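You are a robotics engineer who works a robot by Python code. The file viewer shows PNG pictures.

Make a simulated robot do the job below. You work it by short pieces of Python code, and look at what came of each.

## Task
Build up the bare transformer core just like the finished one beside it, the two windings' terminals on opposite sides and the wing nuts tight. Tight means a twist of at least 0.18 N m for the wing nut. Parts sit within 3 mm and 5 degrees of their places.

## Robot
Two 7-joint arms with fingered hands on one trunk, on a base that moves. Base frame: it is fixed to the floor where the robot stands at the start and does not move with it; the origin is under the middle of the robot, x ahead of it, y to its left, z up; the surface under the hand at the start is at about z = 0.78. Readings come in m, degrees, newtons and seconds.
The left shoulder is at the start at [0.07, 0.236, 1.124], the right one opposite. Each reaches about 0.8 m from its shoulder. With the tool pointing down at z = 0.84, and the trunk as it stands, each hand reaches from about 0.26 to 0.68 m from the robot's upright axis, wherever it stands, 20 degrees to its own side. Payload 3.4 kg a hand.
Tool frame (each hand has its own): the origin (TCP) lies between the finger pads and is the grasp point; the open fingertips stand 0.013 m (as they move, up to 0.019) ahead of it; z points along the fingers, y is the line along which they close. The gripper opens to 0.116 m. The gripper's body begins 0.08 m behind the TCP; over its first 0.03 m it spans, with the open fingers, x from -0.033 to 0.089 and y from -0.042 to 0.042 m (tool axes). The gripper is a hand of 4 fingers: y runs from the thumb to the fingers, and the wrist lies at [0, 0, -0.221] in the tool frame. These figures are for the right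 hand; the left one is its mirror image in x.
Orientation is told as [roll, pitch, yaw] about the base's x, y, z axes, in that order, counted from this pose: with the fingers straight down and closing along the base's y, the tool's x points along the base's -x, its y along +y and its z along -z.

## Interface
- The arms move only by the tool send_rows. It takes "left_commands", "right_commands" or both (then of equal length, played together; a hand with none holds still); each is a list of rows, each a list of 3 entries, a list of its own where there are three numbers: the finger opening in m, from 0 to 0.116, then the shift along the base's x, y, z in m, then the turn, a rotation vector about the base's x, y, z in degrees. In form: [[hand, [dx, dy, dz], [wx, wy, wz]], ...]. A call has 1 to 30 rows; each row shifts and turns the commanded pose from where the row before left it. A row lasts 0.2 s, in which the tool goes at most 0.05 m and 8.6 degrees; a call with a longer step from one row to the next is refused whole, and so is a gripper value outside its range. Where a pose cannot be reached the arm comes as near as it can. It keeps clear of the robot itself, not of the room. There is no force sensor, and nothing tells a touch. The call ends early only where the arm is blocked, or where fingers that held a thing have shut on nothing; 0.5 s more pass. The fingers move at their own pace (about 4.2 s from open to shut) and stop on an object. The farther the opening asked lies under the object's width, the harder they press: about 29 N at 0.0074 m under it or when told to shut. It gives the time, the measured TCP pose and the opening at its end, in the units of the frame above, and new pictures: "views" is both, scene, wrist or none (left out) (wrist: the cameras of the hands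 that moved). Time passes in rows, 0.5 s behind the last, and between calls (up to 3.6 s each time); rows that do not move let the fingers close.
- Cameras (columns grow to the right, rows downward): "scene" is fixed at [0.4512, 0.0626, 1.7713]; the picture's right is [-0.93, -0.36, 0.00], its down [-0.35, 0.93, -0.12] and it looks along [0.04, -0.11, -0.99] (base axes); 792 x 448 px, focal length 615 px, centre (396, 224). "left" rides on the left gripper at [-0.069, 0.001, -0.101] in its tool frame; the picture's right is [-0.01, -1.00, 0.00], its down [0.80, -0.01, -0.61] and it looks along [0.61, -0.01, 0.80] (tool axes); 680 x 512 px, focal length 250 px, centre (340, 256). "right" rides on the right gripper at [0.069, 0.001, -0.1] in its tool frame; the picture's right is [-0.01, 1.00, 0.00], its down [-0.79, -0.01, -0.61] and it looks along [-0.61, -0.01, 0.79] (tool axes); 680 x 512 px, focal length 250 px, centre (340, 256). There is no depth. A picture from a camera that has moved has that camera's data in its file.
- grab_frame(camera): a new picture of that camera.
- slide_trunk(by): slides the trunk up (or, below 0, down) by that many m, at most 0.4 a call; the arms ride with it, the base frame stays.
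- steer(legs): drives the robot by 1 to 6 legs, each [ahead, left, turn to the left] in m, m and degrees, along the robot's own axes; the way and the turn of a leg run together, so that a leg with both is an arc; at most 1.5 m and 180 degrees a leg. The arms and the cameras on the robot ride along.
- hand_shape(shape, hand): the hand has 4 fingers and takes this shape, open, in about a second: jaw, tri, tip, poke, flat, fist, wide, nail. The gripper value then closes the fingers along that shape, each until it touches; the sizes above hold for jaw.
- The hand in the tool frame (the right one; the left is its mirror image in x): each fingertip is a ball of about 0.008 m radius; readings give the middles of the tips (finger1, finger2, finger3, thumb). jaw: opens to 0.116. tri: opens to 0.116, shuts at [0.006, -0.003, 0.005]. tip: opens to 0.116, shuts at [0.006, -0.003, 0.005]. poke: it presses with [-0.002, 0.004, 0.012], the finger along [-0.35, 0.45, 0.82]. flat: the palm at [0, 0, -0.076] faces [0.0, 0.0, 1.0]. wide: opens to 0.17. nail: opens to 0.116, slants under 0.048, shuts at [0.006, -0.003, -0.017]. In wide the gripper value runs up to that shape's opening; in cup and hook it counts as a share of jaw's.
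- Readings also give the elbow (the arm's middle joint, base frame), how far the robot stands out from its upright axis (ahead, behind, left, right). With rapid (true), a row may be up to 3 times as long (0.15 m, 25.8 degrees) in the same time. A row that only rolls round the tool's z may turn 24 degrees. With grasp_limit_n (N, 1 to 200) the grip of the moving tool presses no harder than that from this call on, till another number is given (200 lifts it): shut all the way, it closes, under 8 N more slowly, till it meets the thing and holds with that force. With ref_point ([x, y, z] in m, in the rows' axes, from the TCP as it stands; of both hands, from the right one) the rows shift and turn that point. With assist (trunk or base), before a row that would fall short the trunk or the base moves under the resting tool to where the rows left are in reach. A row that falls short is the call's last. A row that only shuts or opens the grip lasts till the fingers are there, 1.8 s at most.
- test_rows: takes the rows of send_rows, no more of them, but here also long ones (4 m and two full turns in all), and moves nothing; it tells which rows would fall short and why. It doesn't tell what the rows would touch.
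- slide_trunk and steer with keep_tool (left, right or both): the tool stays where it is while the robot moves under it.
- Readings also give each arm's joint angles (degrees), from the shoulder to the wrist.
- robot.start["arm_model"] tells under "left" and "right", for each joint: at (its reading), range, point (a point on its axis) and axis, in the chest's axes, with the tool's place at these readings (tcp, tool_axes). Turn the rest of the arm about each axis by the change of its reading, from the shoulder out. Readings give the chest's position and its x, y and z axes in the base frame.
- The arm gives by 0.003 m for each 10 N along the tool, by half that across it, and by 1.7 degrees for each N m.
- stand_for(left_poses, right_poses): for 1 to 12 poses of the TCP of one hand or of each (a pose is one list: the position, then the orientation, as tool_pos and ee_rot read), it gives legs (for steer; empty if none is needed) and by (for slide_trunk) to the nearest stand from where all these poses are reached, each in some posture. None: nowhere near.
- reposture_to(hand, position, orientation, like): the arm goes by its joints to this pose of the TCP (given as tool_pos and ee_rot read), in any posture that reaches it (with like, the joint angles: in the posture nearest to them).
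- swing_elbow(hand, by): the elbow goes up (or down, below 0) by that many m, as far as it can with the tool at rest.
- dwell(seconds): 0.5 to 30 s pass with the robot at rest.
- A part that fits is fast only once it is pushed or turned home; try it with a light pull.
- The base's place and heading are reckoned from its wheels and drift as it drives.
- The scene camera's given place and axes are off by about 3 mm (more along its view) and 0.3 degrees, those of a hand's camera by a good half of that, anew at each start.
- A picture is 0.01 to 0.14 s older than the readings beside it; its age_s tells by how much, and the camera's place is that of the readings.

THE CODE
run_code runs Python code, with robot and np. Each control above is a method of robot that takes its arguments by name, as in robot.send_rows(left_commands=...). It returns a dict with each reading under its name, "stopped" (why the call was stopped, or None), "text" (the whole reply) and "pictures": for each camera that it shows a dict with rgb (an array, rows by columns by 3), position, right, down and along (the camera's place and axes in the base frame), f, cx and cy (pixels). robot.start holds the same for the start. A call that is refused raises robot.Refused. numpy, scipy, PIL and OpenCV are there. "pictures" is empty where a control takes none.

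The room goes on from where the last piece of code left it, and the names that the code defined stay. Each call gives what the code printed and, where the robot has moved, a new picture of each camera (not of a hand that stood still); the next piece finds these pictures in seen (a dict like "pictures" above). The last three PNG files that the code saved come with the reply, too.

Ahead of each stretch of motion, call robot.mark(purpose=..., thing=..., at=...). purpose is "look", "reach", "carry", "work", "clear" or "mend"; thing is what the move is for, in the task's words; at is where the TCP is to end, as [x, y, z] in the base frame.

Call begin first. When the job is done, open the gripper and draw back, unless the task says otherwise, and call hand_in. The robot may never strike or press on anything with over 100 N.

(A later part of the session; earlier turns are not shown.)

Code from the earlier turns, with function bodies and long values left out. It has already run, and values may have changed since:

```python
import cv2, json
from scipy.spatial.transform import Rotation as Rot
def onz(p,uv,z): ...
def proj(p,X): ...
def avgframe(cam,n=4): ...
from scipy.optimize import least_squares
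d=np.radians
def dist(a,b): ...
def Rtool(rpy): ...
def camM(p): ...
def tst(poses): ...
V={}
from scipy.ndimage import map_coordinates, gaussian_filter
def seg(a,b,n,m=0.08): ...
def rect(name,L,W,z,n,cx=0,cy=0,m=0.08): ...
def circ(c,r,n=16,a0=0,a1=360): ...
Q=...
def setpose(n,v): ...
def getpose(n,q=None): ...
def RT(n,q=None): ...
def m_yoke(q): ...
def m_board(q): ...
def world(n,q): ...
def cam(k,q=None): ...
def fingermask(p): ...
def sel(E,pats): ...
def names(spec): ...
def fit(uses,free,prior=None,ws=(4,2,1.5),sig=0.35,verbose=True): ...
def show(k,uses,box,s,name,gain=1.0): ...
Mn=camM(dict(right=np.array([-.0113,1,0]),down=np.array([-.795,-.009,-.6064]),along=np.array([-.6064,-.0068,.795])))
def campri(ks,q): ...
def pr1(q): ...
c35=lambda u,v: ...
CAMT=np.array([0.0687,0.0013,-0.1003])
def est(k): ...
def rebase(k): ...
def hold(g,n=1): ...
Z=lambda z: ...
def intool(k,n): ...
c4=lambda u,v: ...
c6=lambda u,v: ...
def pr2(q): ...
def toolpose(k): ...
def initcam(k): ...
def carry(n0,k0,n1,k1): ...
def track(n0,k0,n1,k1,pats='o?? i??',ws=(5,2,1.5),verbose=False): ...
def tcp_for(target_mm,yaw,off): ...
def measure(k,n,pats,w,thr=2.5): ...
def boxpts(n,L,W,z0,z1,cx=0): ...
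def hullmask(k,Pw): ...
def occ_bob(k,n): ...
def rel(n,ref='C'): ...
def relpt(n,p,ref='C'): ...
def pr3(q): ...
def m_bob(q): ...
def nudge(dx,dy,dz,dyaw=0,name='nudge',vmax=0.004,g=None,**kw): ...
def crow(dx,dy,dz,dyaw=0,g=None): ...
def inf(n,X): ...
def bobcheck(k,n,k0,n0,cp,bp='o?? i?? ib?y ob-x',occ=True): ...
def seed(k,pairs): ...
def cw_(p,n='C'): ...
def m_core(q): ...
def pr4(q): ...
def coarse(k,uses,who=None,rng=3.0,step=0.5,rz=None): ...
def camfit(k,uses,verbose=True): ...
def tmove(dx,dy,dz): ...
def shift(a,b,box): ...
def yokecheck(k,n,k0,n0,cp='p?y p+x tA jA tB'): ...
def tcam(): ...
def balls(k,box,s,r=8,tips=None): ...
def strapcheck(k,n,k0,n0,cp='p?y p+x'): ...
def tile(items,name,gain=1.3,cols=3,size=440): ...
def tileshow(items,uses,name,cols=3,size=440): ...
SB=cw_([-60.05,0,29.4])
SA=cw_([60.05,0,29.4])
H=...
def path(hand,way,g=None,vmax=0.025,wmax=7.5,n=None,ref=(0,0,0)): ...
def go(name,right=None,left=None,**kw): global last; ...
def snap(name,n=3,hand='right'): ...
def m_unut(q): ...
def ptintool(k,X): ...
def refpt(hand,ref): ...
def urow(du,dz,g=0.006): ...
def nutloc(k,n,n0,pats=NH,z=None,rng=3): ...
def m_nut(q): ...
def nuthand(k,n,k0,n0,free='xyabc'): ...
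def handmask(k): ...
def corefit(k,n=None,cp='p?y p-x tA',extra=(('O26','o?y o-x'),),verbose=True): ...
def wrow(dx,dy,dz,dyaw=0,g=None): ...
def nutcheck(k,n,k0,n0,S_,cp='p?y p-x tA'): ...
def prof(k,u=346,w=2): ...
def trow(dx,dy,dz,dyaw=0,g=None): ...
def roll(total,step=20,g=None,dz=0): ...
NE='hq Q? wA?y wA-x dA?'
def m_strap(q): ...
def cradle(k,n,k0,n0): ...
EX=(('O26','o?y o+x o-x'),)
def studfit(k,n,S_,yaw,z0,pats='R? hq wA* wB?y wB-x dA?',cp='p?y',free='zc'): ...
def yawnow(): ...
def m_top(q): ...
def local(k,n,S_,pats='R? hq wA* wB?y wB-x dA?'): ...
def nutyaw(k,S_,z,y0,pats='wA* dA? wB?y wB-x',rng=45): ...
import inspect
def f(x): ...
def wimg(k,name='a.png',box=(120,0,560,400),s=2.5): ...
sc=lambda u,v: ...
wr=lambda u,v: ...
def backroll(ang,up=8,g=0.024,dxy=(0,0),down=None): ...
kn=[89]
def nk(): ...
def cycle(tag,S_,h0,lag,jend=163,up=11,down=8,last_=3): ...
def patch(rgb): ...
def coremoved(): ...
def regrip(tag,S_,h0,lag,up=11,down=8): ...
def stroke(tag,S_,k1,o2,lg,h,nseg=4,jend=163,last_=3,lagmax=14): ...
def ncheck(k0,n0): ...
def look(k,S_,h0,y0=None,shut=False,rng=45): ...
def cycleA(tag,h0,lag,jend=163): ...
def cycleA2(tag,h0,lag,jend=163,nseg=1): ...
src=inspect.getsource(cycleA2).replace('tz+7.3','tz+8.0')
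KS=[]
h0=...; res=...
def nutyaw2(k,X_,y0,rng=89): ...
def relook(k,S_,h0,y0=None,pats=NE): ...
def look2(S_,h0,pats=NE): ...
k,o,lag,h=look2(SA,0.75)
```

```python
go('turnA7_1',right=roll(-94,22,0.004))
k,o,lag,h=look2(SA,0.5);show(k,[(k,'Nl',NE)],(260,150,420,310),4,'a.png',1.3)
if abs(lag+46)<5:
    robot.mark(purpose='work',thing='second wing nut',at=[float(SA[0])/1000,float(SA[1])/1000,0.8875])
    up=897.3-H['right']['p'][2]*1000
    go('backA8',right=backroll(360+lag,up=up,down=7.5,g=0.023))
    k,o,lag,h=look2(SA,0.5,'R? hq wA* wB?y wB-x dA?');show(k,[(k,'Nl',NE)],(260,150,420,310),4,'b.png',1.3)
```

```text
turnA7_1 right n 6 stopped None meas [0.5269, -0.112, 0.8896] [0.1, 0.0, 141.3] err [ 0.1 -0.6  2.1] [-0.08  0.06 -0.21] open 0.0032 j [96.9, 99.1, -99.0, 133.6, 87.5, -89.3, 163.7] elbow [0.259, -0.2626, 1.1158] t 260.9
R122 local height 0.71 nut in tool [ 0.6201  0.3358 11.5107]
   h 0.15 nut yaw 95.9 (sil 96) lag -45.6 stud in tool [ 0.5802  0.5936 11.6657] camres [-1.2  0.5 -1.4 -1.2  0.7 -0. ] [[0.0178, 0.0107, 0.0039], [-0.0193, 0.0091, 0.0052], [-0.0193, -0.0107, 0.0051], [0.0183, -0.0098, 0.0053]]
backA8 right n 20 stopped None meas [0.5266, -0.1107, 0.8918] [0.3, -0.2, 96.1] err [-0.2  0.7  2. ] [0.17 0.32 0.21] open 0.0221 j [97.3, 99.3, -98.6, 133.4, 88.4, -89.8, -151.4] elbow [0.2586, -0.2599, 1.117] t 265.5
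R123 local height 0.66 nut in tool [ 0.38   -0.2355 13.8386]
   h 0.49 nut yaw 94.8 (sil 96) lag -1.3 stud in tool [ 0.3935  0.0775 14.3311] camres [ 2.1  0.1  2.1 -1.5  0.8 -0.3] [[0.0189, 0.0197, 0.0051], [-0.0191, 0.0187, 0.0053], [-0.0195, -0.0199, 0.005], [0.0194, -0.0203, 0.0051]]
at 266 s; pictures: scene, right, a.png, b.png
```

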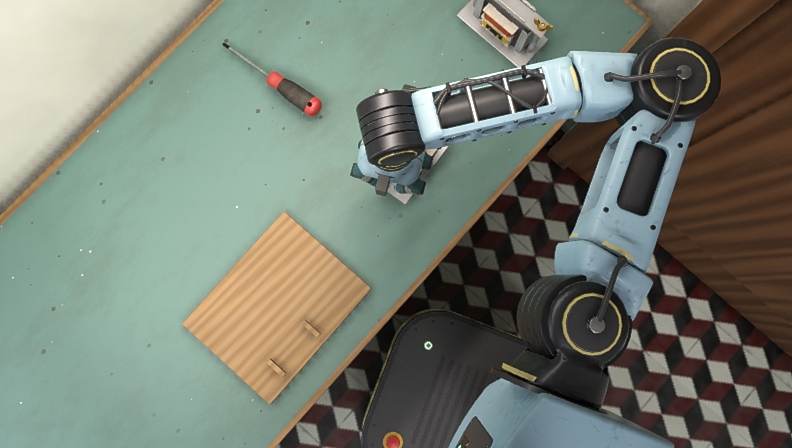

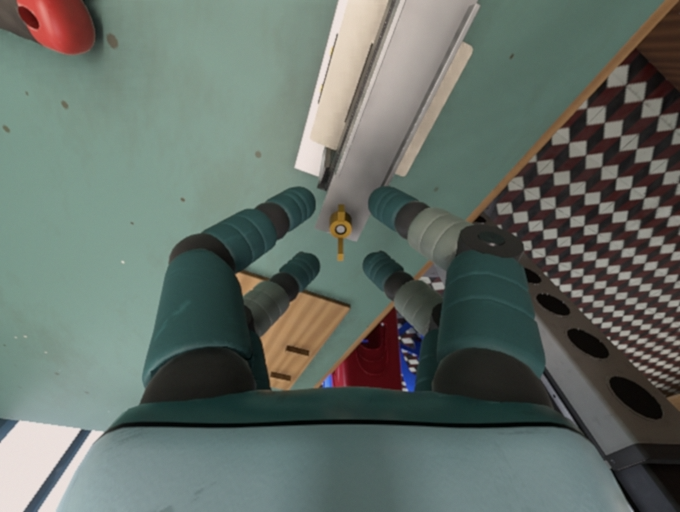

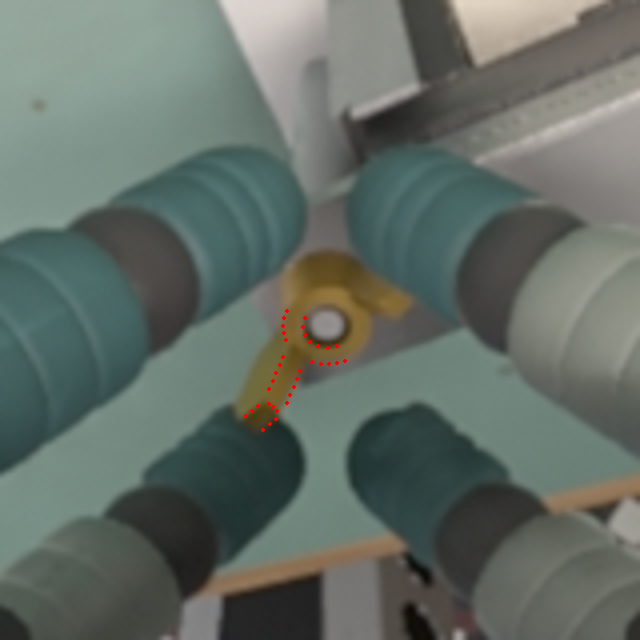

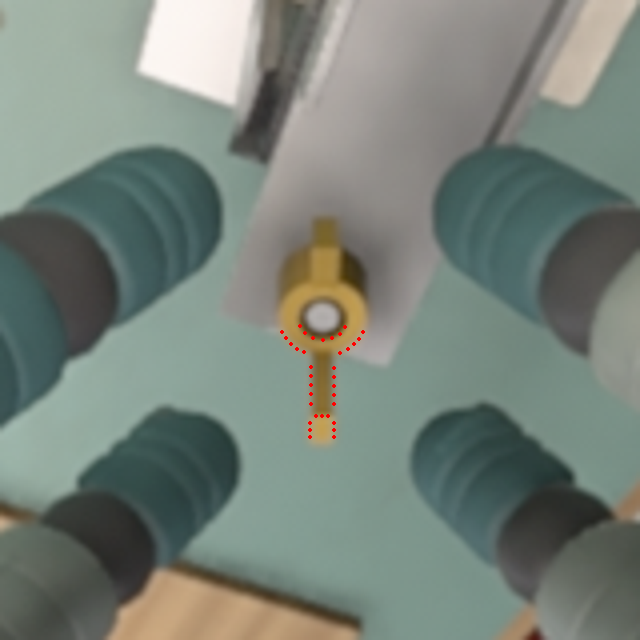

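```python
KS=[];pre=[trow(0.2,-0.1,2.8,-1,0.002)]+hold(0.002)
for i,a in enumerate([110,70,65,65]):
    go('turnA8_%d'%i,right=pre+roll(-a,22,0.002),grasp_limit_n=20);pre=[]
    k,o,lag,h=look2(SA,max(0.3-0.18*i,-0.3));KS.append(k)
    if not 0<lag<17 or np.abs(campri([k],Q)[:6]).max()>5 or last['stopped']: print('STOP');break
tile([(k_,(340,230),70) for k_ in KS],'a.png',cols=2,size=550)
```

```text
turnA8_0 right n 8 stopped None meas [0.5279, -0.1128, 0.8887] [0.1, -0.1, -15.2] err [ 1.  -1.2  1.7] [ 0.07 -0.12 -0.09] open 0.0001 j [97.4, 99.3, -99.5, 133.7, 87.4, -89.0, -39.9] elbow [0.2595, -0.2615, 1.1146] t 267.7
R124 local height 0.46 nut in tool [ 1.3782 -0.4915 11.7471]
   h 0.43 nut yaw 2.0 (sil -1) lag 16.9 stud in tool [ 1.3708 -0.5163 12.1742] camres [ 0.2  0.2 -0.9 -0.6  2.9  0.7] [[0.0186, 0.0045, 0.0029], [-0.0185, 0.0058, 0.004], [-0.019, -0.0024, 0.0024], [0.0202, -0.006, 0.0033]]
turnA8_1 right n 5 stopped None meas [0.5283, -0.1121, 0.8894] [0.1, -0.2, -85.3] err [ 1.4 -0.5  2.4] [-0.19 -0.12 -0.19] open 0.0001 j [99.9, 99.2, -101.9, 133.6, 87.0, -89.6, 30.2] elbow [0.26, -0.2582, 1.1159] t 269.3
R125 local height 0.33 nut in tool [ 0.6954 -0.1653 12.9343]
   h -0.60 nut yaw -68.5 (sil -69) lag 16.4 stud in tool [ 0.681  -0.3008 12.3321] camres [-0.5 -1.2 -0.3 -0.7  0.8  0.7] [[0.0186, 0.0045, 0.0029], [-0.0193, 0.0069, 0.0047], [-0.019, -0.0024, 0.0024], [0.0202, -0.006, 0.0033]]
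turnA8_2 right n 4 stopped None meas [0.5276, -0.1132, 0.8888] [0.0, -0.2, -150.2] err [ 0.7 -1.6  1.8] [-0.1   0.17 -0.09] open 0.0002 j [99.7, 99.2, -101.7, 133.4, 87.4, -89.7, 95.0] elbow [0.2628, -0.2587, 1.1134] t 270.6
R126 local height 0.08 nut in tool [ 1.0407  0.0134 12.4254]
   h 0.35 nut yaw -127.8 (sil -130) lag 22.2 stud in tool [ 1.0624  0.2218 12.7776] camres [-0.1 -0.4  0.1 -0.3  0.4  0.7] [[0.0186, 0.0045, 0.0029], [-0.0193, 0.0069, 0.0047], [-0.019, -0.0024, 0.0024], [0.0202, -0.006, 0.0033]]
STOP
at 271 s; pictures: scene, right, a.png
```

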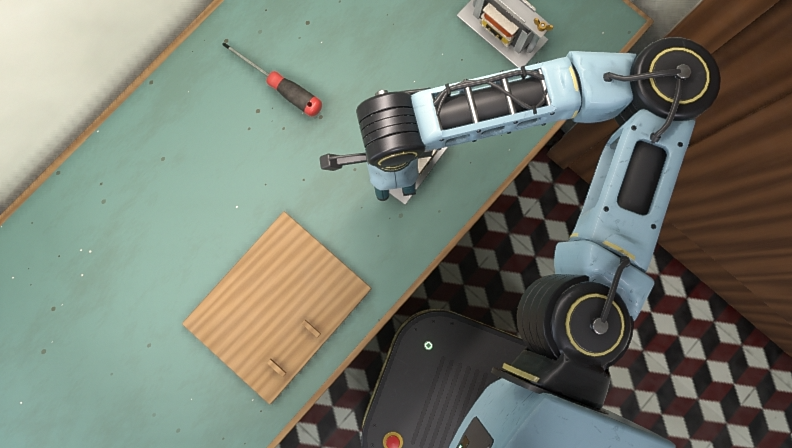

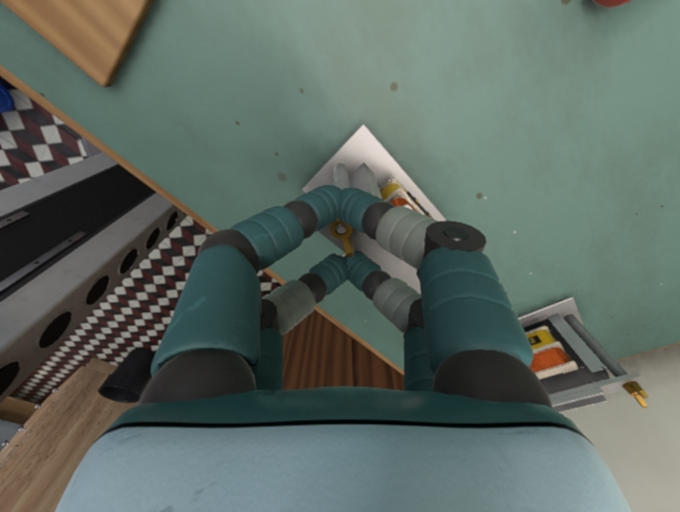

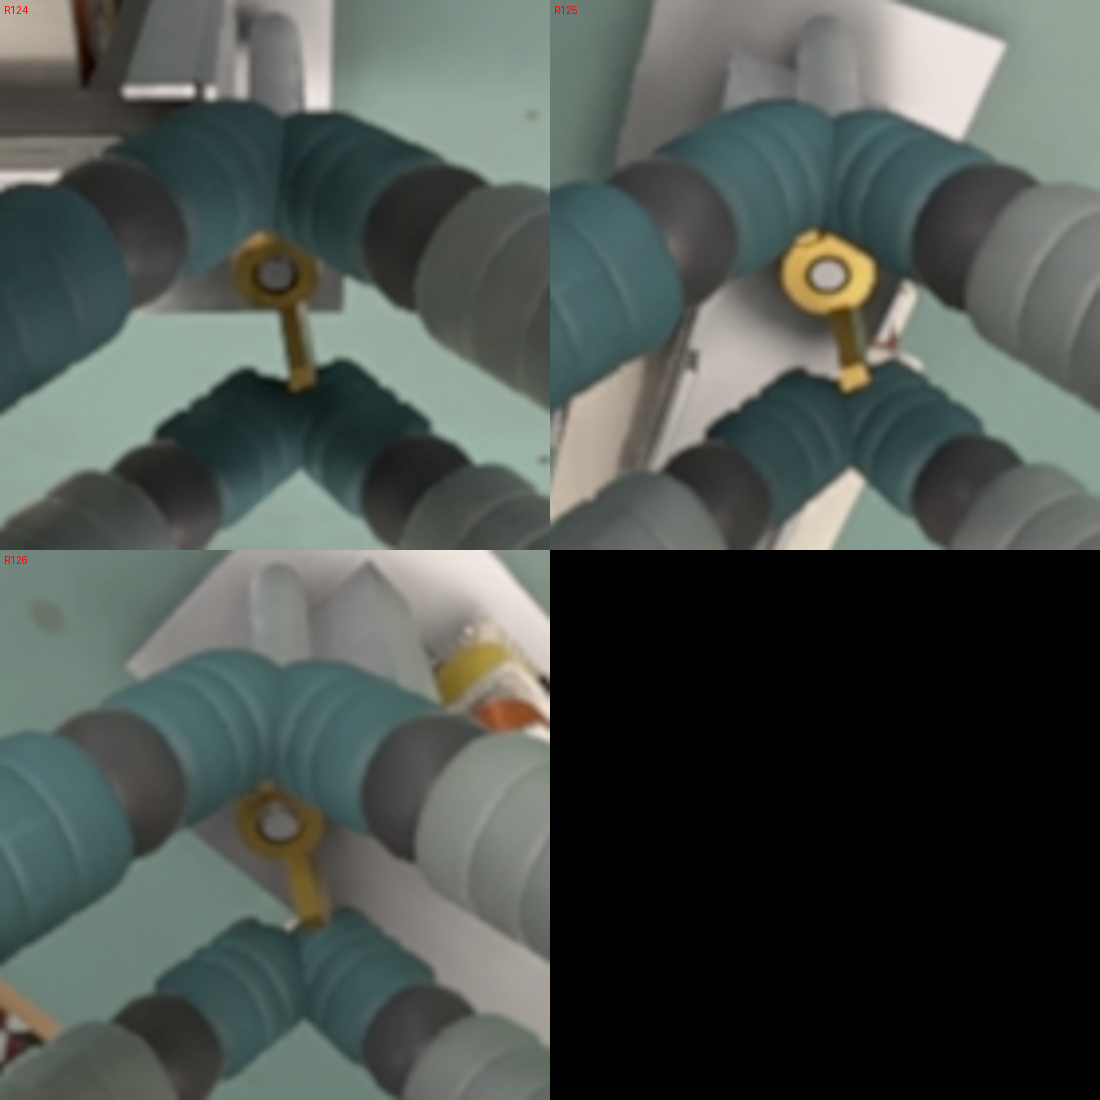

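```python
pc=H['right']['p']*1000+H['right']['R']@np.array([0.3,0,0]);print(pc)
yc=30.;pt=pc[:2]+19*np.array([np.cos(d(yc)),np.sin(d(yc))]);dd=pt-H['right']['p'][:2]*1000
robot.mark(purpose='work',thing='second wing nut',at=[float(pt[0])/1000,float(pt[1])/1000,0.887])
rows=backroll(yc-yawnow()-16,up=16,g=0.02)[:-2]
rows+=[wrow(*(dd*a),dz,b,0.013) for a,b,dz in((.3,8,0),(.45,6,-1),(.25,2,-4),(0,0,-5),(0,0,-2))]
go('crankA0',right=rows)
PO='R? hq wA* wB?y wB-x dA?'
k,o,lag,h=look2(SA,0.0,NE);show(k,[(k,'Nl',NE)],(260,120,420,280),6,'a.png',1.3)
```

```text
[ 527.1507 -111.4138  887.    ]
crankA0 right n 16 stopped None meas [0.5448, -0.1021, 0.894] [-0.2, -0.1, 30.2] err [ 1.2 -0.2  3. ] [-0.12 -0.19  0.2 ] open 0.0122 j [97.3, 94.6, -98.8, 131.1, 88.3, -89.1, -83.2] elbow [0.2807, -0.2615, 1.1196] t 274.3
R127 local height 0.06 nut in tool [19.676   0.6307 16.5699]
   h -0.26 nut yaw 53.1 (sil 53) lag 22.7 stud in tool [19.6703  0.4043 16.3099] camres [ 0.3  1.2 -1.3 -1.1 -0.3  1.3] [[0.0192, 0.0145, 0.0052], [-0.0193, 0.0135, 0.0047], [-0.0194, -0.0141, 0.004], [0.0175, -0.0144, 0.0046]]
at 274 s; pictures: scene, right, a.png
```

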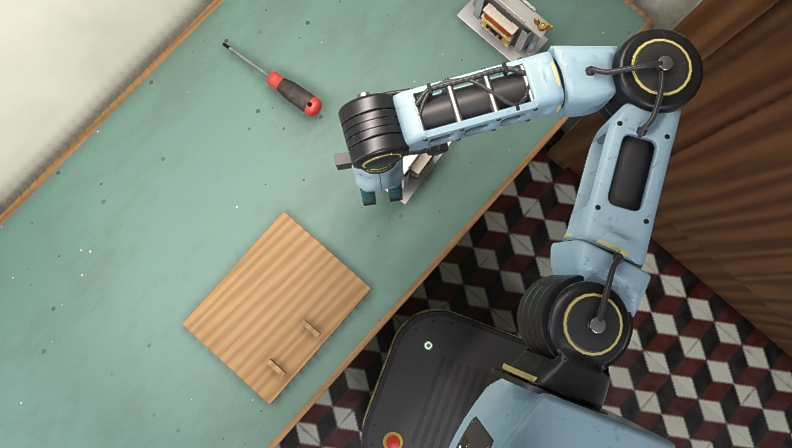

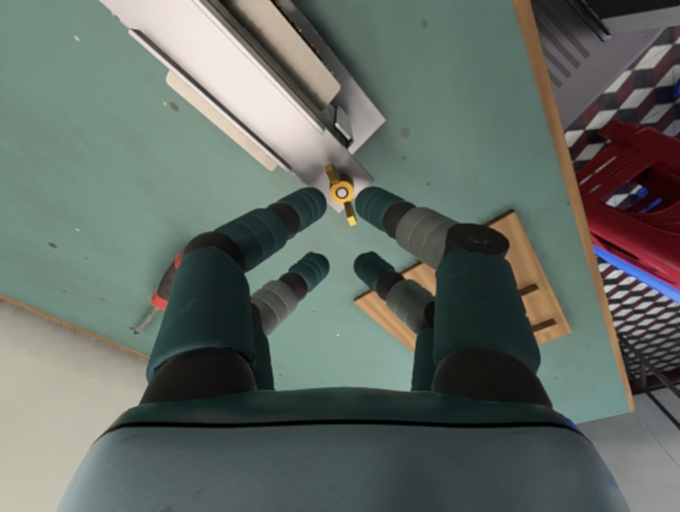

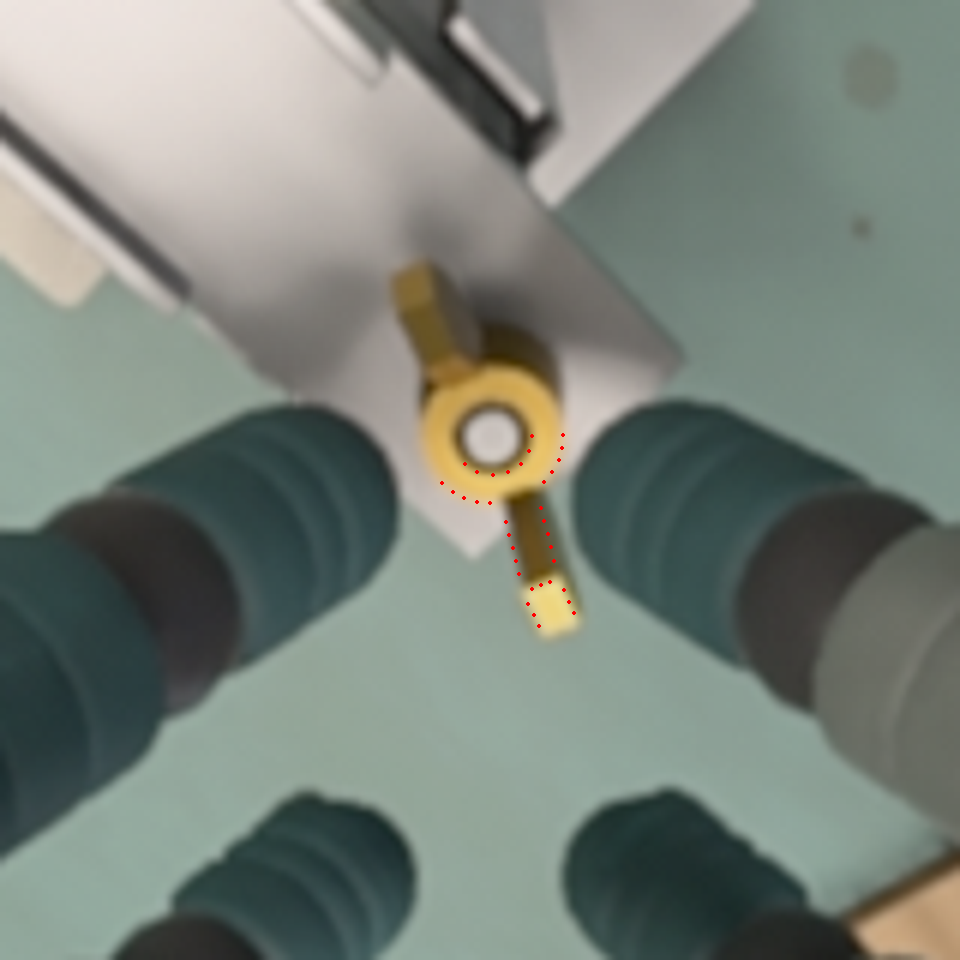

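```python
def orbit(ang,step=7,g=None,sh=(0,0,0),ref=(18.7,0,0)):
    n=max(1,int(np.ceil(abs(ang)/step)));R=H['right']['R'].copy();v=R@np.array(sh,float)/n;rows=[]
    for i in range(n):
        R2=Rot.from_euler('z',ang/n,degrees=True).as_matrix()@R;rows.append(wrow(*((R-R2)@np.array(ref,float)+v),ang/n,g));R=R2
    return rows
go('crankA1',right=orbit(-6,3,0.013,(0.6,0.4,5.3))+orbit(-8,4,0.0098),grasp_limit_n=200)
k,o,lag,h=look2(SA,0.0,NE);show(k,[(k,'Nl',NE)],(260,120,420,280),6,'a.png',1.3)
SC={k:avgframe('scene',4)[0]['rgb']};LC={k:avgframe('left',4)[0]['rgb']}
```

```text
crankA1 right n 4 stopped None meas [0.5465, -0.1061, 0.8865] [0.1, 0.1, 16.3] err [ 1.6 -0.1  0.8] [0.07 0.12 0.3 ] open 0.0089 j [95.9, 94.6, -98.6, 130.2, 87.9, -88.2, -70.2] elbow [0.2807, -0.2615, 1.1196] t 275.6
R128 local height 0.22 nut in tool [19.5645 -0.1159 10.6756]
   h 0.02 nut yaw 53.5 (sil 55) lag 36.7 stud in tool [19.5769 -0.0777 10.6943] camres [-0.1 -0.1  1.2 -1.8  0.6  1.6] [[0.0194, 0.013, 0.0032], [-0.0193, 0.0123, 0.0047], [-0.0192, -0.0126, 0.0049], [0.0176, -0.0132, 0.005]]
at 276 s; pictures: scene, right, a.png
```

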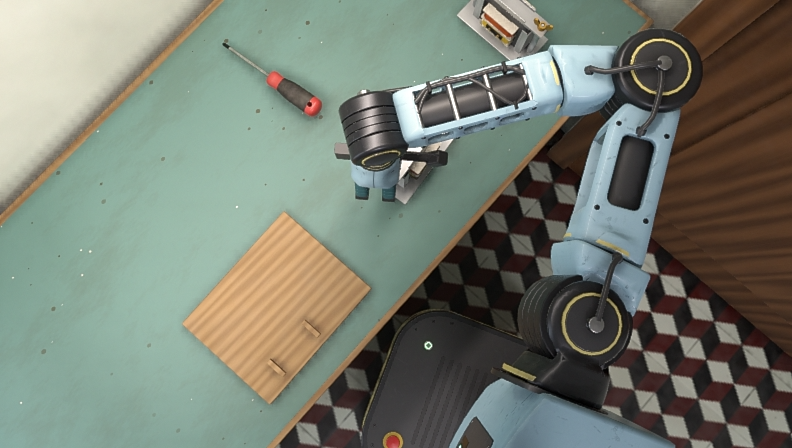

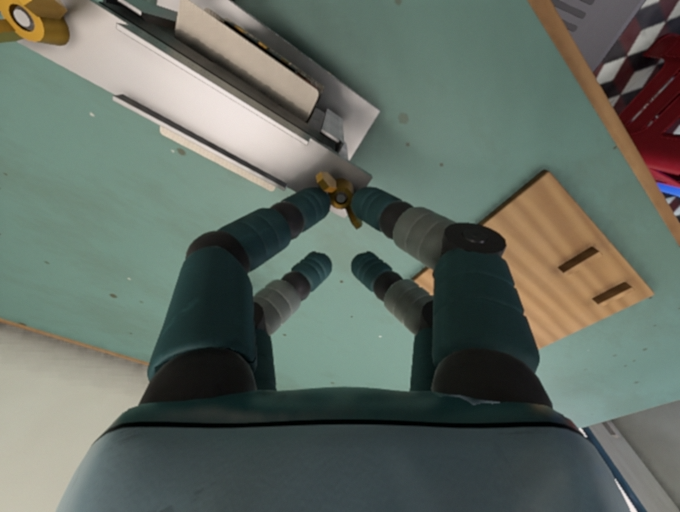

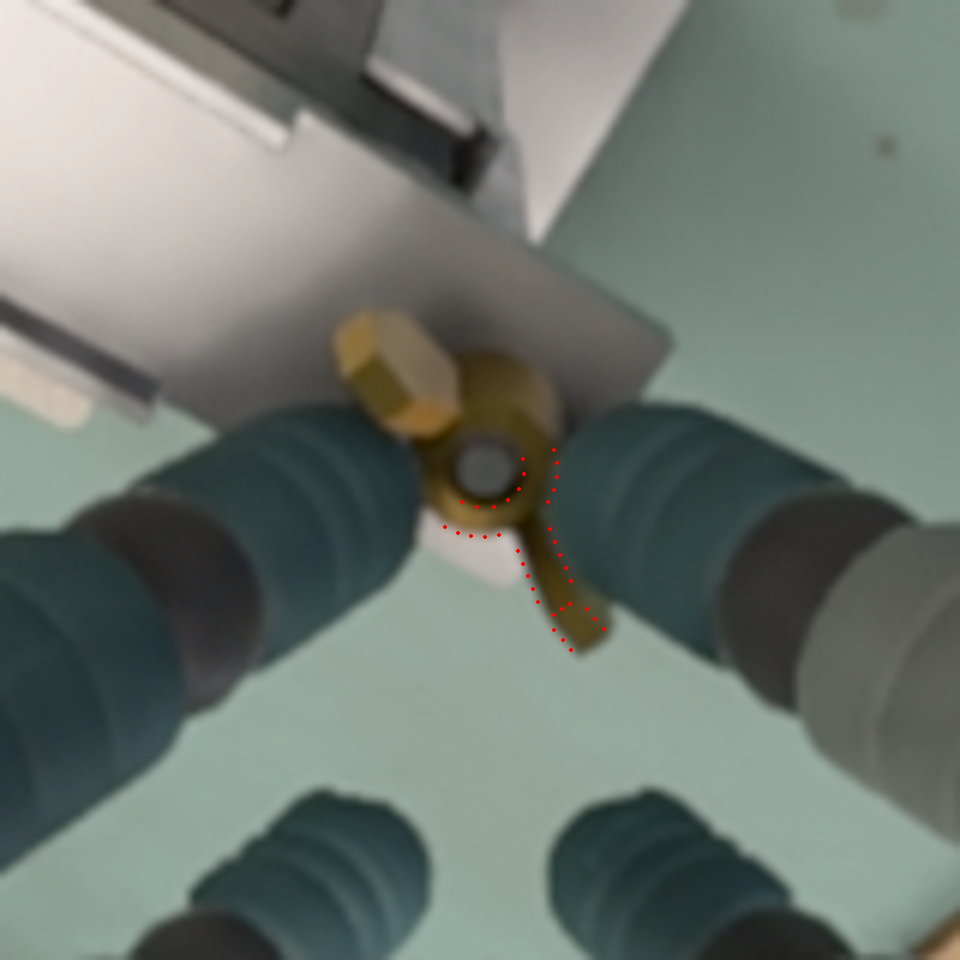

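```python
def crank(tag,ang,S_,sh=(0,0,0),step=5):
    go(tag,right=orbit(ang,step,None,sh));k,o,lag,h=look2(S_,0.0,NE);SC[k]=avgframe('scene',4)[0]['rgb'];LC[k]=avgframe('left',4)[0]['rgb'];return k,o,lag,h
k,o,lag,h=crank('crankA2',-20,SA,(0.6,0,0))
tile([('R128',(340,200),70),(k,(340,200),70)],'a.png',cols=2,size=680)
```

```text
crankA2 right n 4 stopped None meas [0.5457, -0.1127, 0.8878] [0.3, 0.2, -3.9] err [ 0.7 -0.1  2.1] [0.31 0.18 0.1 ] open 0.0112 j [94.7, 95.5, -97.3, 129.4, 88.2, -88.2, -51.6] elbow [0.2804, -0.2614, 1.1187] t 276.9
R129 local height -0.19 nut in tool [18.981   0.3038 10.8196]
   h 0.20 nut yaw 52.5 (sil 55) lag 56.5 stud in tool [18.9944  0.2361 11.018 ] camres [ 0.1  1.8  1.1 -0.5  2.9 -1.2] [[0.0189, 0.0141, 0.0051], [-0.0193, 0.0123, 0.0047], [-0.0192, -0.0126, 0.0049], [0.0176, -0.0136, 0.004]]
at 277 s; pictures: scene, right, a.png
```

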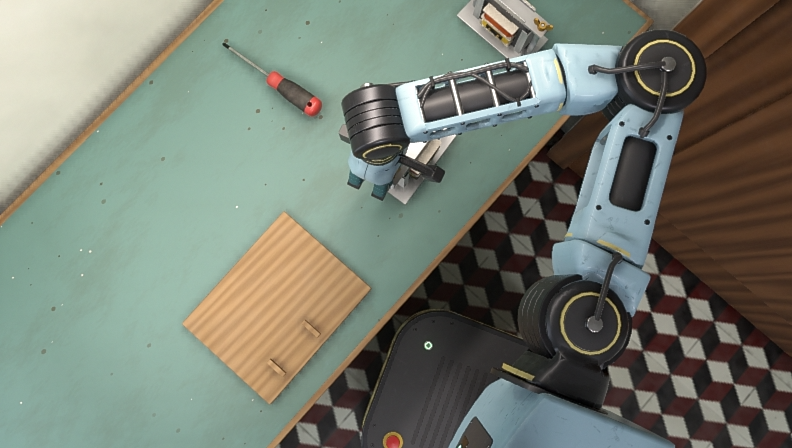

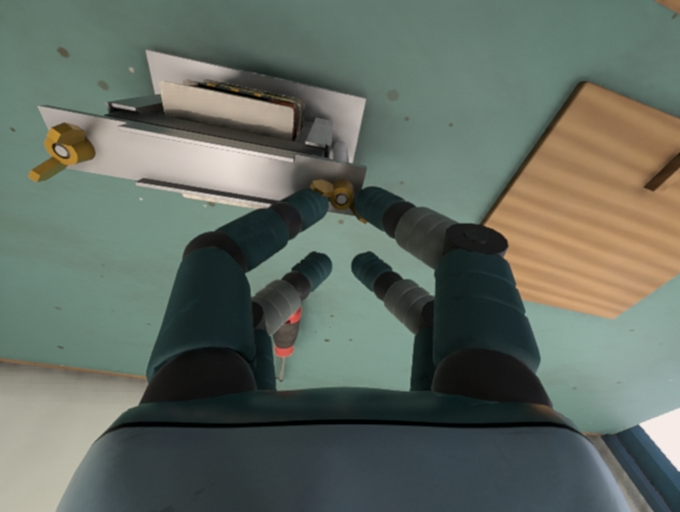

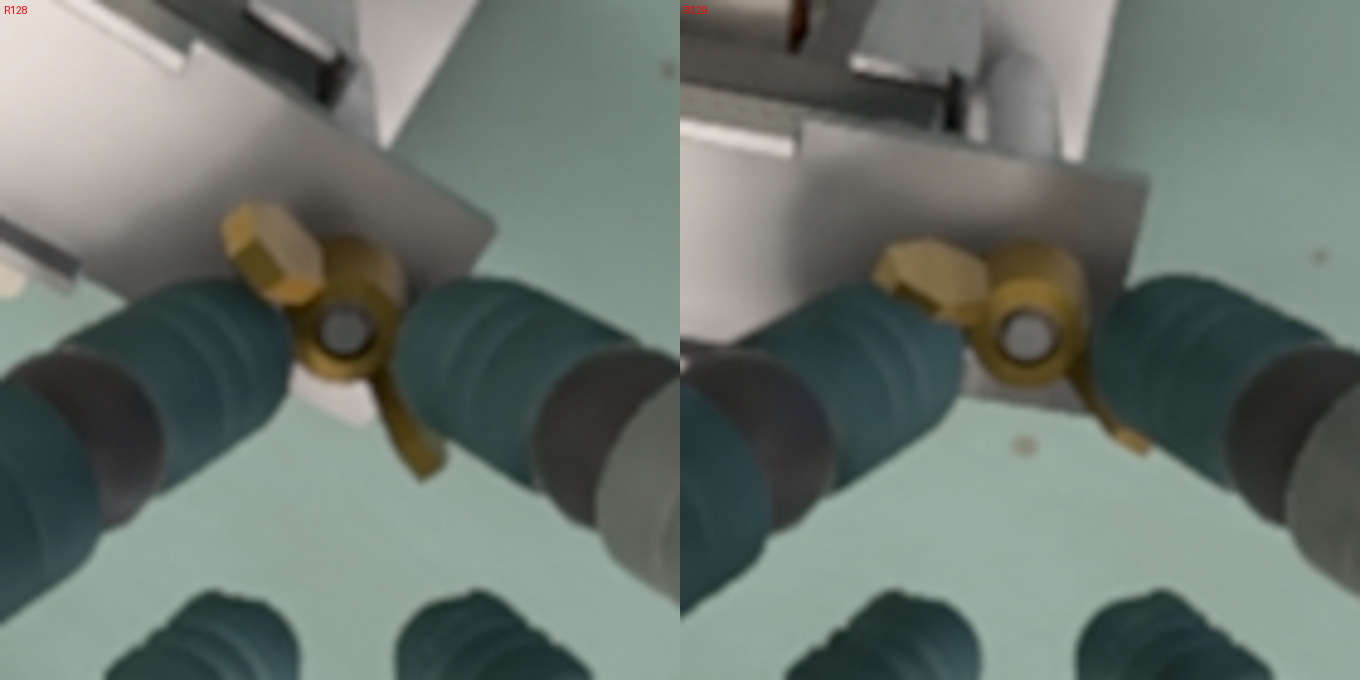

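```python
CY=dict(R107=103.0,R108=-1.0,R109=142.0,R110=-30.84,R111=141.76,R112=-29.59,R113=141.91,R114=-24.25,R115=141.75,R116=-34.73,R117=142.07,R118=-30.08,R119=141.82,R120=-30.49,R121=-124.49,R122=141.51,R123=95.89,R124=-15.11,R125=-85.11,R126=-150.11,R127=30.0,R128=16.0,R129=-4.0)
from scipy.ndimage import median_filter,maximum_filter,label
def spots(k):
    im=V[k]['rgb'].astype(np.float32);bg=np.stack([cv2.medianBlur(V[k]['rgb'][...,i],25) for i in range(3)],-1).astype(np.float32)
    mat=(bg[...,1]>1.08*bg[...,0])&(bg[...,1]<1.36*bg[...,0])&(bg[...,1]>1.02*bg[...,2])&(bg[...,1]>70)
    mat=cv2.erode(mat.astype(np.uint8),np.ones((21,21),np.uint8))>0;mat[:8]=0;mat[:,:8]=0;mat[:,-8:]=0;mat[380:]=0
    df=gaussian_filter((im-gaussian_filter(bg,(2,2,0)))[...,1:].sum(2)/(bg[...,1:].sum(2)+1),0.7);a=np.abs(df);lab,n=label(a>0.035);out=[]
    for i in range(1,n+1):
        vv,uu=np.nonzero(lab==i)
        if len(vv)<3 or len(vv)>260 or not mat[vv,uu].all() or a[vv,uu].max()<0.06 or np.ptp(vv)>22 or np.ptp(uu)>22: continue
        w=a[vv,uu]-0.035;out.append([(uu*w).sum()/w.sum()+.5,(vv*w).sum()/w.sum()+.5])
    return np.array(out)
SP={k:spots(k) for k in CY}
obs=[]
for k in CY:
    c=cam(k)
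    for uv in SP[k]:
        X=onz(c,uv,779.2);dist=np.linalg.norm(X-c['position'])
        if dist<520: obs.append((k,uv,X[:2],dist))
from scipy.cluster.hierarchy import fclusterdata
cl=fclusterdata(np.array([o_[2] for o_ in obs]),7,criterion='distance',method='average')
good=[c_ for c_ in set(cl) if (cl==c_).sum()>=3];LM=np.array([np.mean([o_[2] for o_,c2 in zip(obs,cl) if c2==c_],0) for c_ in good]);print(len(obs),len(good))
OB={k:[(good.index(c2),o_[1]) for o_,c2 in zip(obs,cl) if c2 in good and o_[0]==k] for k in CY};print({k:len(v) for k,v in OB.items()})
C0={k:cam(k) for k in CY};ks=list(CY)
def camx(c,x):
    R=Rot.from_rotvec(d(x[3:])).as_matrix();c2=dict(c);c2['position']=c['position']+x[:3]
    for a in('right','down','along'): c2[a]=R@c[a]
    return c2
def fba(x):
    L=np.c_[x[6*len(ks):].reshape(-1,2),np.full(len(LM),779.2)];r=[]
    for i,k in enumerate(ks):
        r.append(((proj(camx(C0[k],x[6*i:6*i+6]),L[[a for a,_ in OB[k]]])-np.array([b for _,b in OB[k]]))/0.15).ravel());r.append(x[6*i:6*i+6]/[1,1,1,.25,.25,.3])
    return np.concatenate(r)
s=least_squares(fba,np.r_[np.zeros(6*len(ks)),LM.ravel()],loss='soft_l1',max_nfev=25);LM=s.x[6*len(ks):].reshape(-1,2);print('mad px',np.median(np.abs(s.fun))*.15)
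def toolof(c):
    Rt=np.stack([c['right'],c['down'],c['along']],1)@(Rot.from_rotvec(d(getpose('m')[3:])).as_matrix()@Mn).T;return Rt,c['position']-Rt@(CAMT*1000+getpose('m')[:3])
CB={}
for i,k in enumerate(ks):
    CB[k]=camx(C0[k],s.x[6*i:6*i+6]);Rt,t=toolof(CB[k]);print(k,CY[k],np.degrees(Rot.from_matrix(Rt@Rtool([0,0,CY[k]]).T).as_rotvec()).round(2),(t-np.array(V[k]['rd']['right_tool_pos'])*1000).round(1))
```

```text
272 32
{'R107': 8, 'R108': 16, 'R109': 7, 'R110': 13, 'R111': 7, 'R112': 17, 'R113': 7, 'R114': 14, 'R115': 7, 'R116': 13, 'R117': 7, 'R118': 17, 'R119': 7, 'R120': 16, 'R121': 11, 'R122': 7, 'R123': 8, 'R124': 16, 'R125': 17, 'R126': 11, 'R127': 11, 'R128': 11, 'R129': 13}
mad px 0.02450159456307688
R107 103.0 [0.06 0.12 0.11] [-0.   0.1 -0.3]
R108 -1.0 [ 0.11 -0.07 -0.16] [ 1.3 -0.9 -0.8]
R109 142.0 [-0.22  0.19  0.05] [ 0.2  0.2 -1. ]
R110 -30.84 [ 0.1  -0.1  -0.11] [-0.6 -1.5  0.1]
R111 141.76 [0.24 0.21 0.16] [-0.4  1.1 -0.5]
R112 -29.59 [ 0.09  0.12 -0.07] [-0.1 -1.   0.1]
R113 141.91 [0.06 0.27 0.06] [-0.9  1.4 -1.6]
R114 -24.25 [ 0.07  0.04 -0.08] [ 1.5 -0.4  0.5]
R115 141.75 [0.17 0.34 0.15] [0.6 0.8 0.3]
R116 -34.73 [-0.02  0.16 -0.1 ] [ 0.2 -0.4 -0.2]
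R117 142.07 [-0.07  0.2   0.16] [-0.4  0.4  0.4]
R118 -30.08 [ 0.09 -0.14 -0.09] [-0.5 -0.6  0.2]
R119 141.82 [0.02 0.24 0.24] [-0.7  1.  -1.3]
R120 -30.49 [0.15 0.07 0.18] [ 0.3 -0.9 -1.8]
R121 -124.49 [-0.    0.29  0.26] [-0.2 -0.3 -0.8]
R122 141.51 [-0.23  0.18  0.02] [-0.2  0.9 -1. ]
R123 95.89 [0.24 0.38 0.32] [ 0.4 -0.8 -0.9]
R124 -15.11 [-0.17 -0.14  0.25] [0.7 0.9 0.3]
R125 -85.11 [-0.24  0.17  0.17] [-0.8 -1.  -0.4]
R126 -150.11 [-0.09  0.31  0.16] [-1.6  0.6 -0.1]
R127 30.0 [-0.08 -0.06  0.28] [-0.2 -0.4 -1.1]
R128 16.0 [0.04 0.16 0.74] [-0.6 -0.3  0.8]
R129 -4.0 [0.19 0.27 0.14] [ 0.4 -1.  -0.2]
at 277 s; pictures: none, as the robot has not moved
```

```python
def matcam(k):
    c0=cam(k);sp=spots(k);ob=[]
    for uv in sp:
        X=onz(c0,uv,779.2)[:2];dd=np.linalg.norm(LM-X,axis=1);i=np.argmin(dd)
        if dd[i]<5+0.05*np.linalg.norm(X-c0['position'][:2]): ob.append((i,uv))
    L=np.c_[LM,np.full(len(LM),779.2)][[a for a,_ in ob]];U_=np.array([b for _,b in ob])
    s=least_squares(lambda x:np.r_[((proj(camx(c0,x),L)-U_)/0.15).ravel(),x/[3,3,3,1,1,3]],np.zeros(6),loss='soft_l1')
    s=least_squares(lambda x:np.r_[((proj(camx(c0,x),L)-U_)/0.15).ravel(),x/[3,3,3,1,1,3]],s.x,loss='cauchy')
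    CB[k]=camx(c0,s.x);Rt,t=toolof(CB[k]);print('  ',k,'mat n',len(ob),'mad %.2f'%(np.median(np.abs(s.fun))*.15),'tool err',np.degrees(Rot.from_matrix(Rt@Rtool([0,0,CY[k]]).T).as_rotvec()).round(2),'core turn (vs model)',s.x[3:].round(2))
def fingershift(k,k0):
    def g(kk):
        im=V[kk]['rgb'].astype(np.float32);return cv2.GaussianBlur(((im[...,2]-im[...,0])/(im.sum(2)+10)).clip(0.07,0.16),(0,0),.7)
    a,b=g(k0),g(k);out=[]
    for sl in (np.s_[204:232,222:300],np.s_[183:206,362:402],np.s_[250:280,295:335],np.s_[250:280,350:390]):
        vv,uu=np.mgrid[sl];s=least_squares(lambda x:(map_coordinates(b,[vv+x[1],uu+x[0]],order=1)-a[sl]).ravel().astype(float),[0.1,0.1],diff_step=None,x_scale=1,loss='soft_l1',f_scale=.01,jac=lambda x:np.stack([(map_coordinates(b,[vv+x[1]+dv,uu+x[0]+du],order=1)-map_coordinates(b,[vv+x[1]-dv,uu+x[0]-du],order=1)).ravel().astype(float) for du,dv in((.5,0),(0,.5))],1));out.append(s.x.round(2))
    print('   finger shifts px (thumb mid link, finger1 tip, far, far)',*out)
k,o,lag,h=crank('crankA3',-10,SA,(0.2,0,0.6));CY[k]=yawnow()
for kk in ('R127','R128','R129',k): matcam(kk)
for kk in ('R129',k): fingershift(kk,'R128')
tile([('R129',(340,200),70),(k,(340,200),70)],'a.png',cols=2,size=680)
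```

```text
crankA3 right n 2 stopped None meas [0.5452, -0.117, 0.8873] [0.0, 0.2, -13.5] err [ 0.9 -1.2  2.2] [0.05 0.19 0.5 ] open 0.0102 j [94.0, 95.9, -96.7, 129.4, 87.9, -88.3, -42.3] elbow [0.2758, -0.2596, 1.124] t 278.0
R130 local height -0.01 nut in tool [18.6286  0.3527 10.7543]
   h -0.22 nut yaw 45.1 (sil 45) lag 58.7 stud in tool [18.6237  0.3623 10.5348] camres [ 1.5 -0.3  0.7 -0.8  1.7 -1.6] [[0.0189, 0.0141, 0.0051], [-0.0193, 0.0123, 0.0047], [-0.0192, -0.0126, 0.0049], [0.018, -0.0146, 0.0049]]
   R127 mat n 11 mad 0.02 tool err [-0.08 -0.06  0.28] core turn (vs model) [ 0.05  0.14 -0.2 ]
   R128 mat n 11 mad 0.02 tool err [0.04 0.16 0.74] core turn (vs model) [ 0.14 -0.06  0.02]
   R129 mat n 13 mad 0.02 tool err [0.2  0.27 0.14] core turn (vs model) [ 0.05 -0.26  0.06]
   R130 mat n 15 mad 0.02 tool err [-0.08  0.2   0.48] core turn (vs model) [ 0.04 -0.07  0.11]
   finger shifts px (thumb mid link, finger1 tip, far, far) [-4.15 -1.59] [ 3.48 -0.61] [0.44 0.5 ] [ 0.03 -0.02]
   finger shifts px (thumb mid link, finger1 tip, far, far) [-3.16 -1.46] [ 3.44 -0.62] [0.07 0.37] [0.09 0.08]
at 278 s; pictures: scene, right, a.png
```

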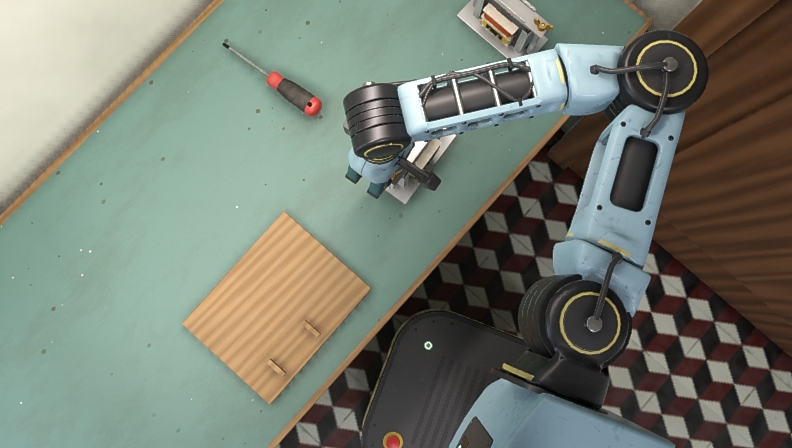

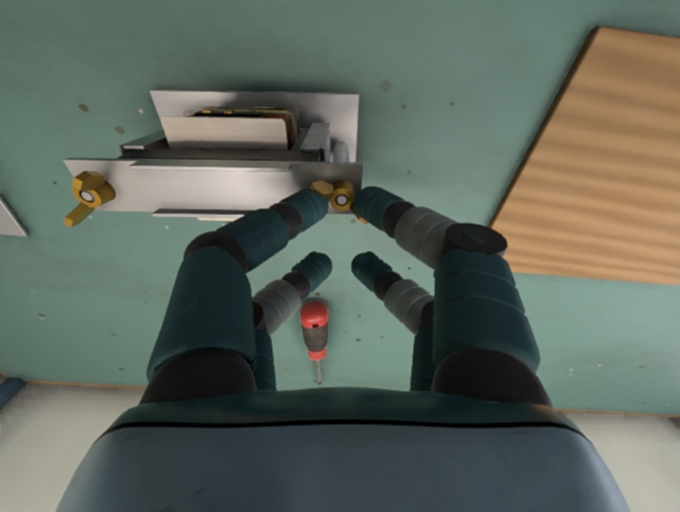

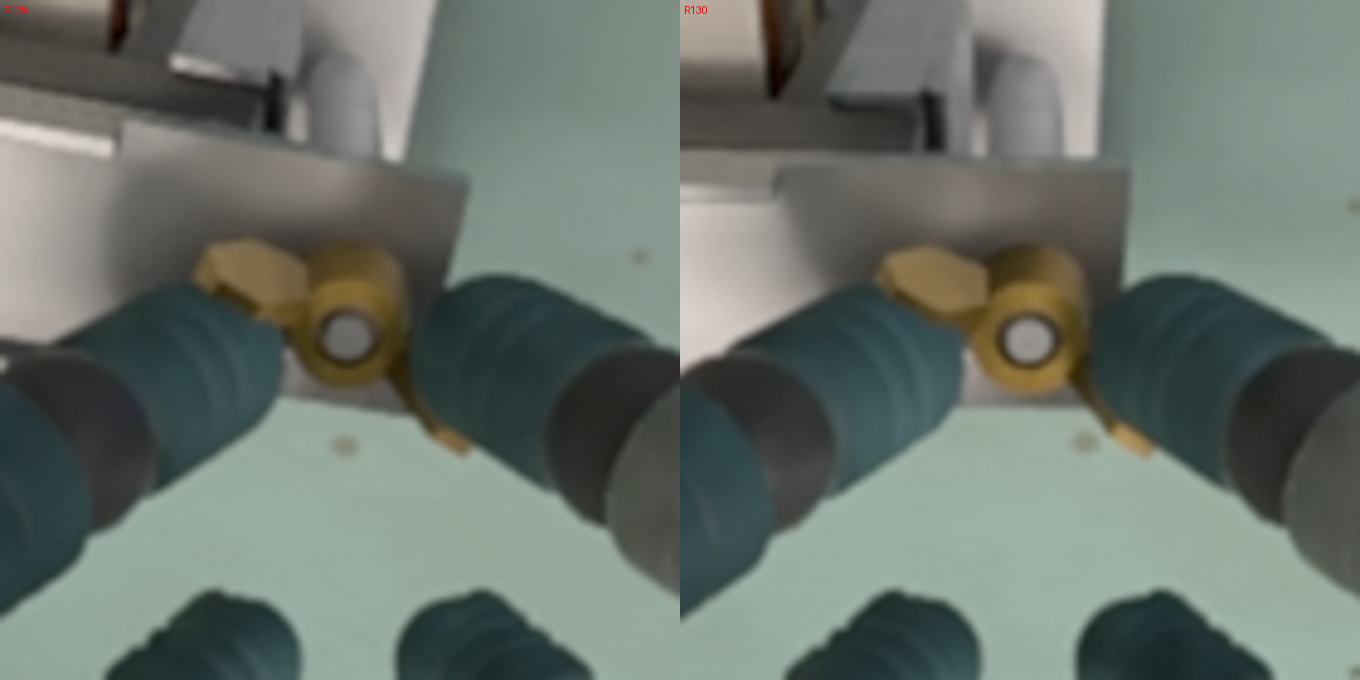

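```python
def crank2(tag,ang,S_,k0,sh=(0,0,0),step=5):
    kp='R%d'%(kn[0]-1);k,o,lag,h=crank(tag,ang,S_,sh,step);CY[k]=yawnow();matcam(k);fingershift(k,k0);tile([(kp,(340,200),70),(k,(340,200),70)],'a.png',cols=2,size=680);return k,o,lag,h
k,o,lag,h=crank2('crankA4',-18,SA,'R128')
```

```text
crankA4 right n 4 stopped None meas [0.5424, -0.1217, 0.8869] [0.2, 0.2, -31.4] err [ 0.4 -0.5  1.8] [0.28 0.07 0.6 ] open 0.0102 j [92.9, 97.0, -95.6, 129.3, 88.1, -88.0, -25.7] elbow [0.2688, -0.2595, 1.1237] t 279.4
R131 local height -0.08 nut in tool [18.895   0.5394 10.2135]
   h 0.02 nut yaw 29.0 (sil 28) lag 60.4 stud in tool [18.8947  0.5149 10.234 ] camres [-0.1  0.5 -0.3 -0.   2.8 -1. ] [[0.0189, 0.0141, 0.0051], [-0.0193, 0.0123, 0.0047], [-0.0192, -0.0126, 0.0049], [0.018, -0.0129, 0.0051]]
   R131 mat n 14 mad 0.02 tool err [0.13 0.2  0.64] core turn (vs model) [-0.05 -0.19  0.07]
   finger shifts px (thumb mid link, finger1 tip, far, far) [-2.81 -1.74] [ 4.18 -0.45] [0.08 0.09] [-0.12  0.19]
at 279 s; pictures: scene, right, a.png
```

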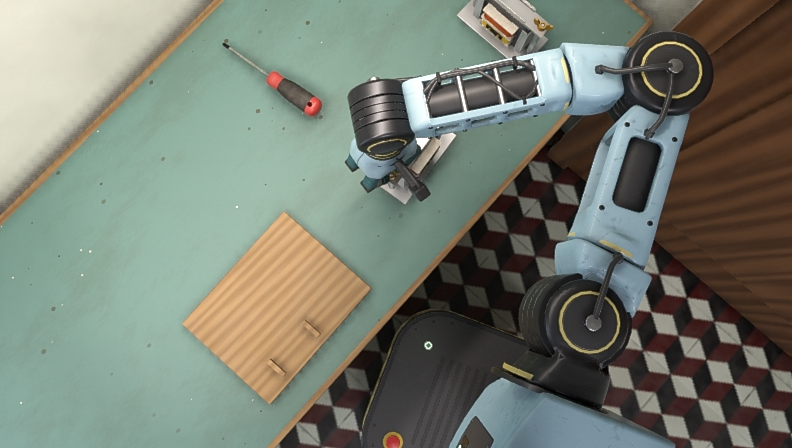

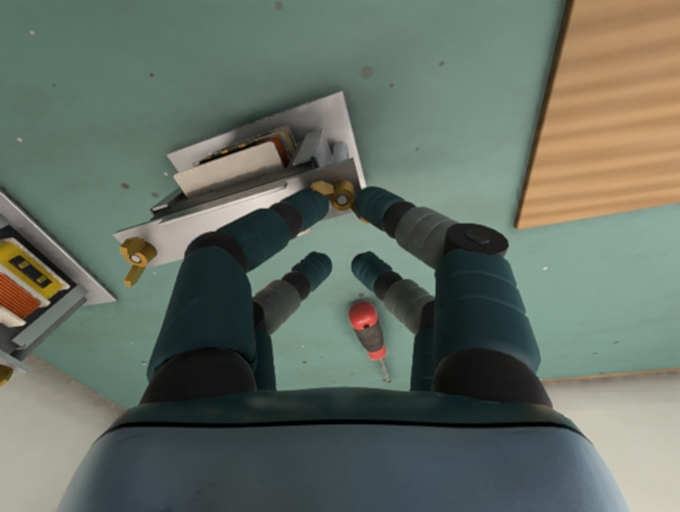

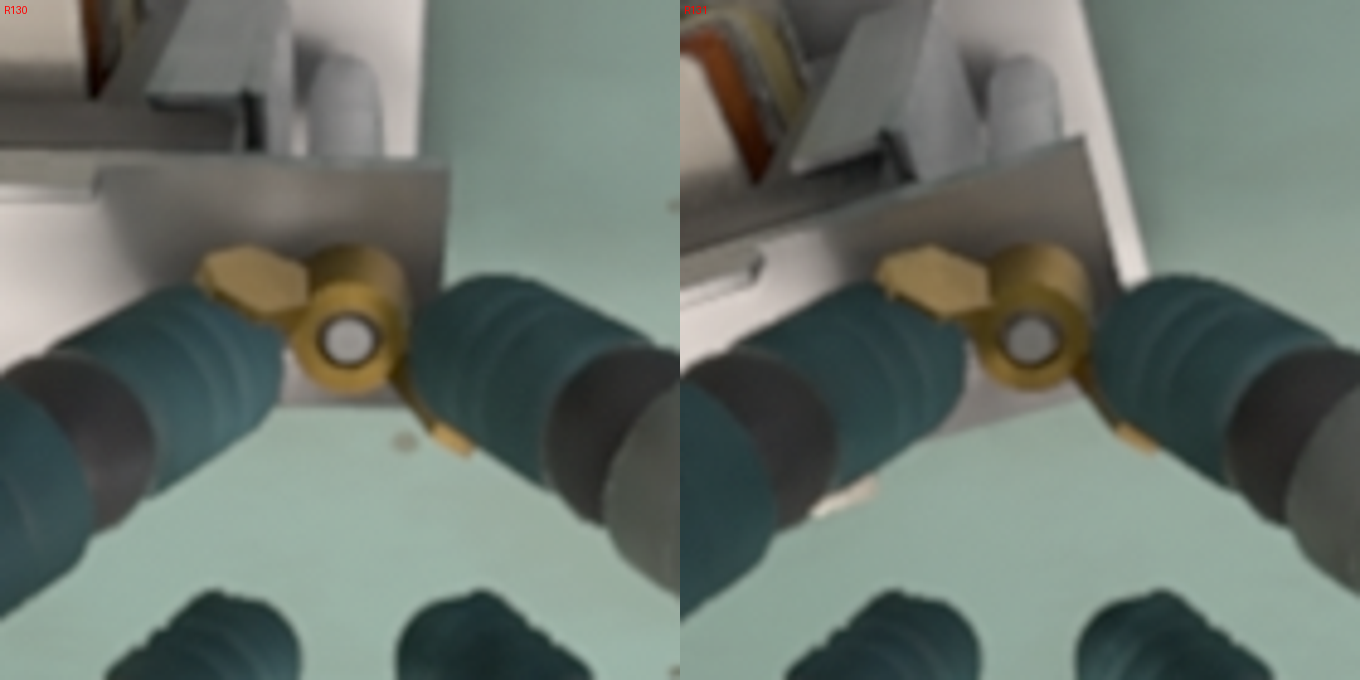

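```python
k,o,lag,h=crank2('crankA5',-19,SA,'R128',(0.1,0.2,0))
```

```text
crankA5 right n 4 stopped None meas [0.5384, -0.127, 0.8874] [0.1, 0.2, -50.3] err [ 0.4 -1.4  2.3] [0.22 0.05 0.7 ] open 0.01 j [91.8, 98.5, -94.5, 129.7, 88.1, -87.9, -8.1] elbow [0.2648, -0.263, 1.1213] t 281.0
R132 local height 0.01 nut in tool [18.768   1.0324 10.5873]
   h -0.20 nut yaw 11.7 (sil 12) lag 61.7 stud in tool [18.7418  0.7241 10.3863] camres [ 0.7  0.2  0.5 -0.4  1.9  0.5] [[0.0189, 0.0141, 0.0051], [-0.0193, 0.0123, 0.0047], [-0.0192, -0.0126, 0.0049], [0.018, -0.0129, 0.0051]]
   R132 mat n 15 mad 0.02 tool err [0.14 0.19 1.02] core turn (vs model) [ 0.05 -0.1   0.08]
   finger shifts px (thumb mid link, finger1 tip, far, far) [-3.97 -2.48] [ 4.41 -1.24] [-0.05 -0.21] [-0.32 -0.51]
at 281 s; pictures: scene, right, a.png
```

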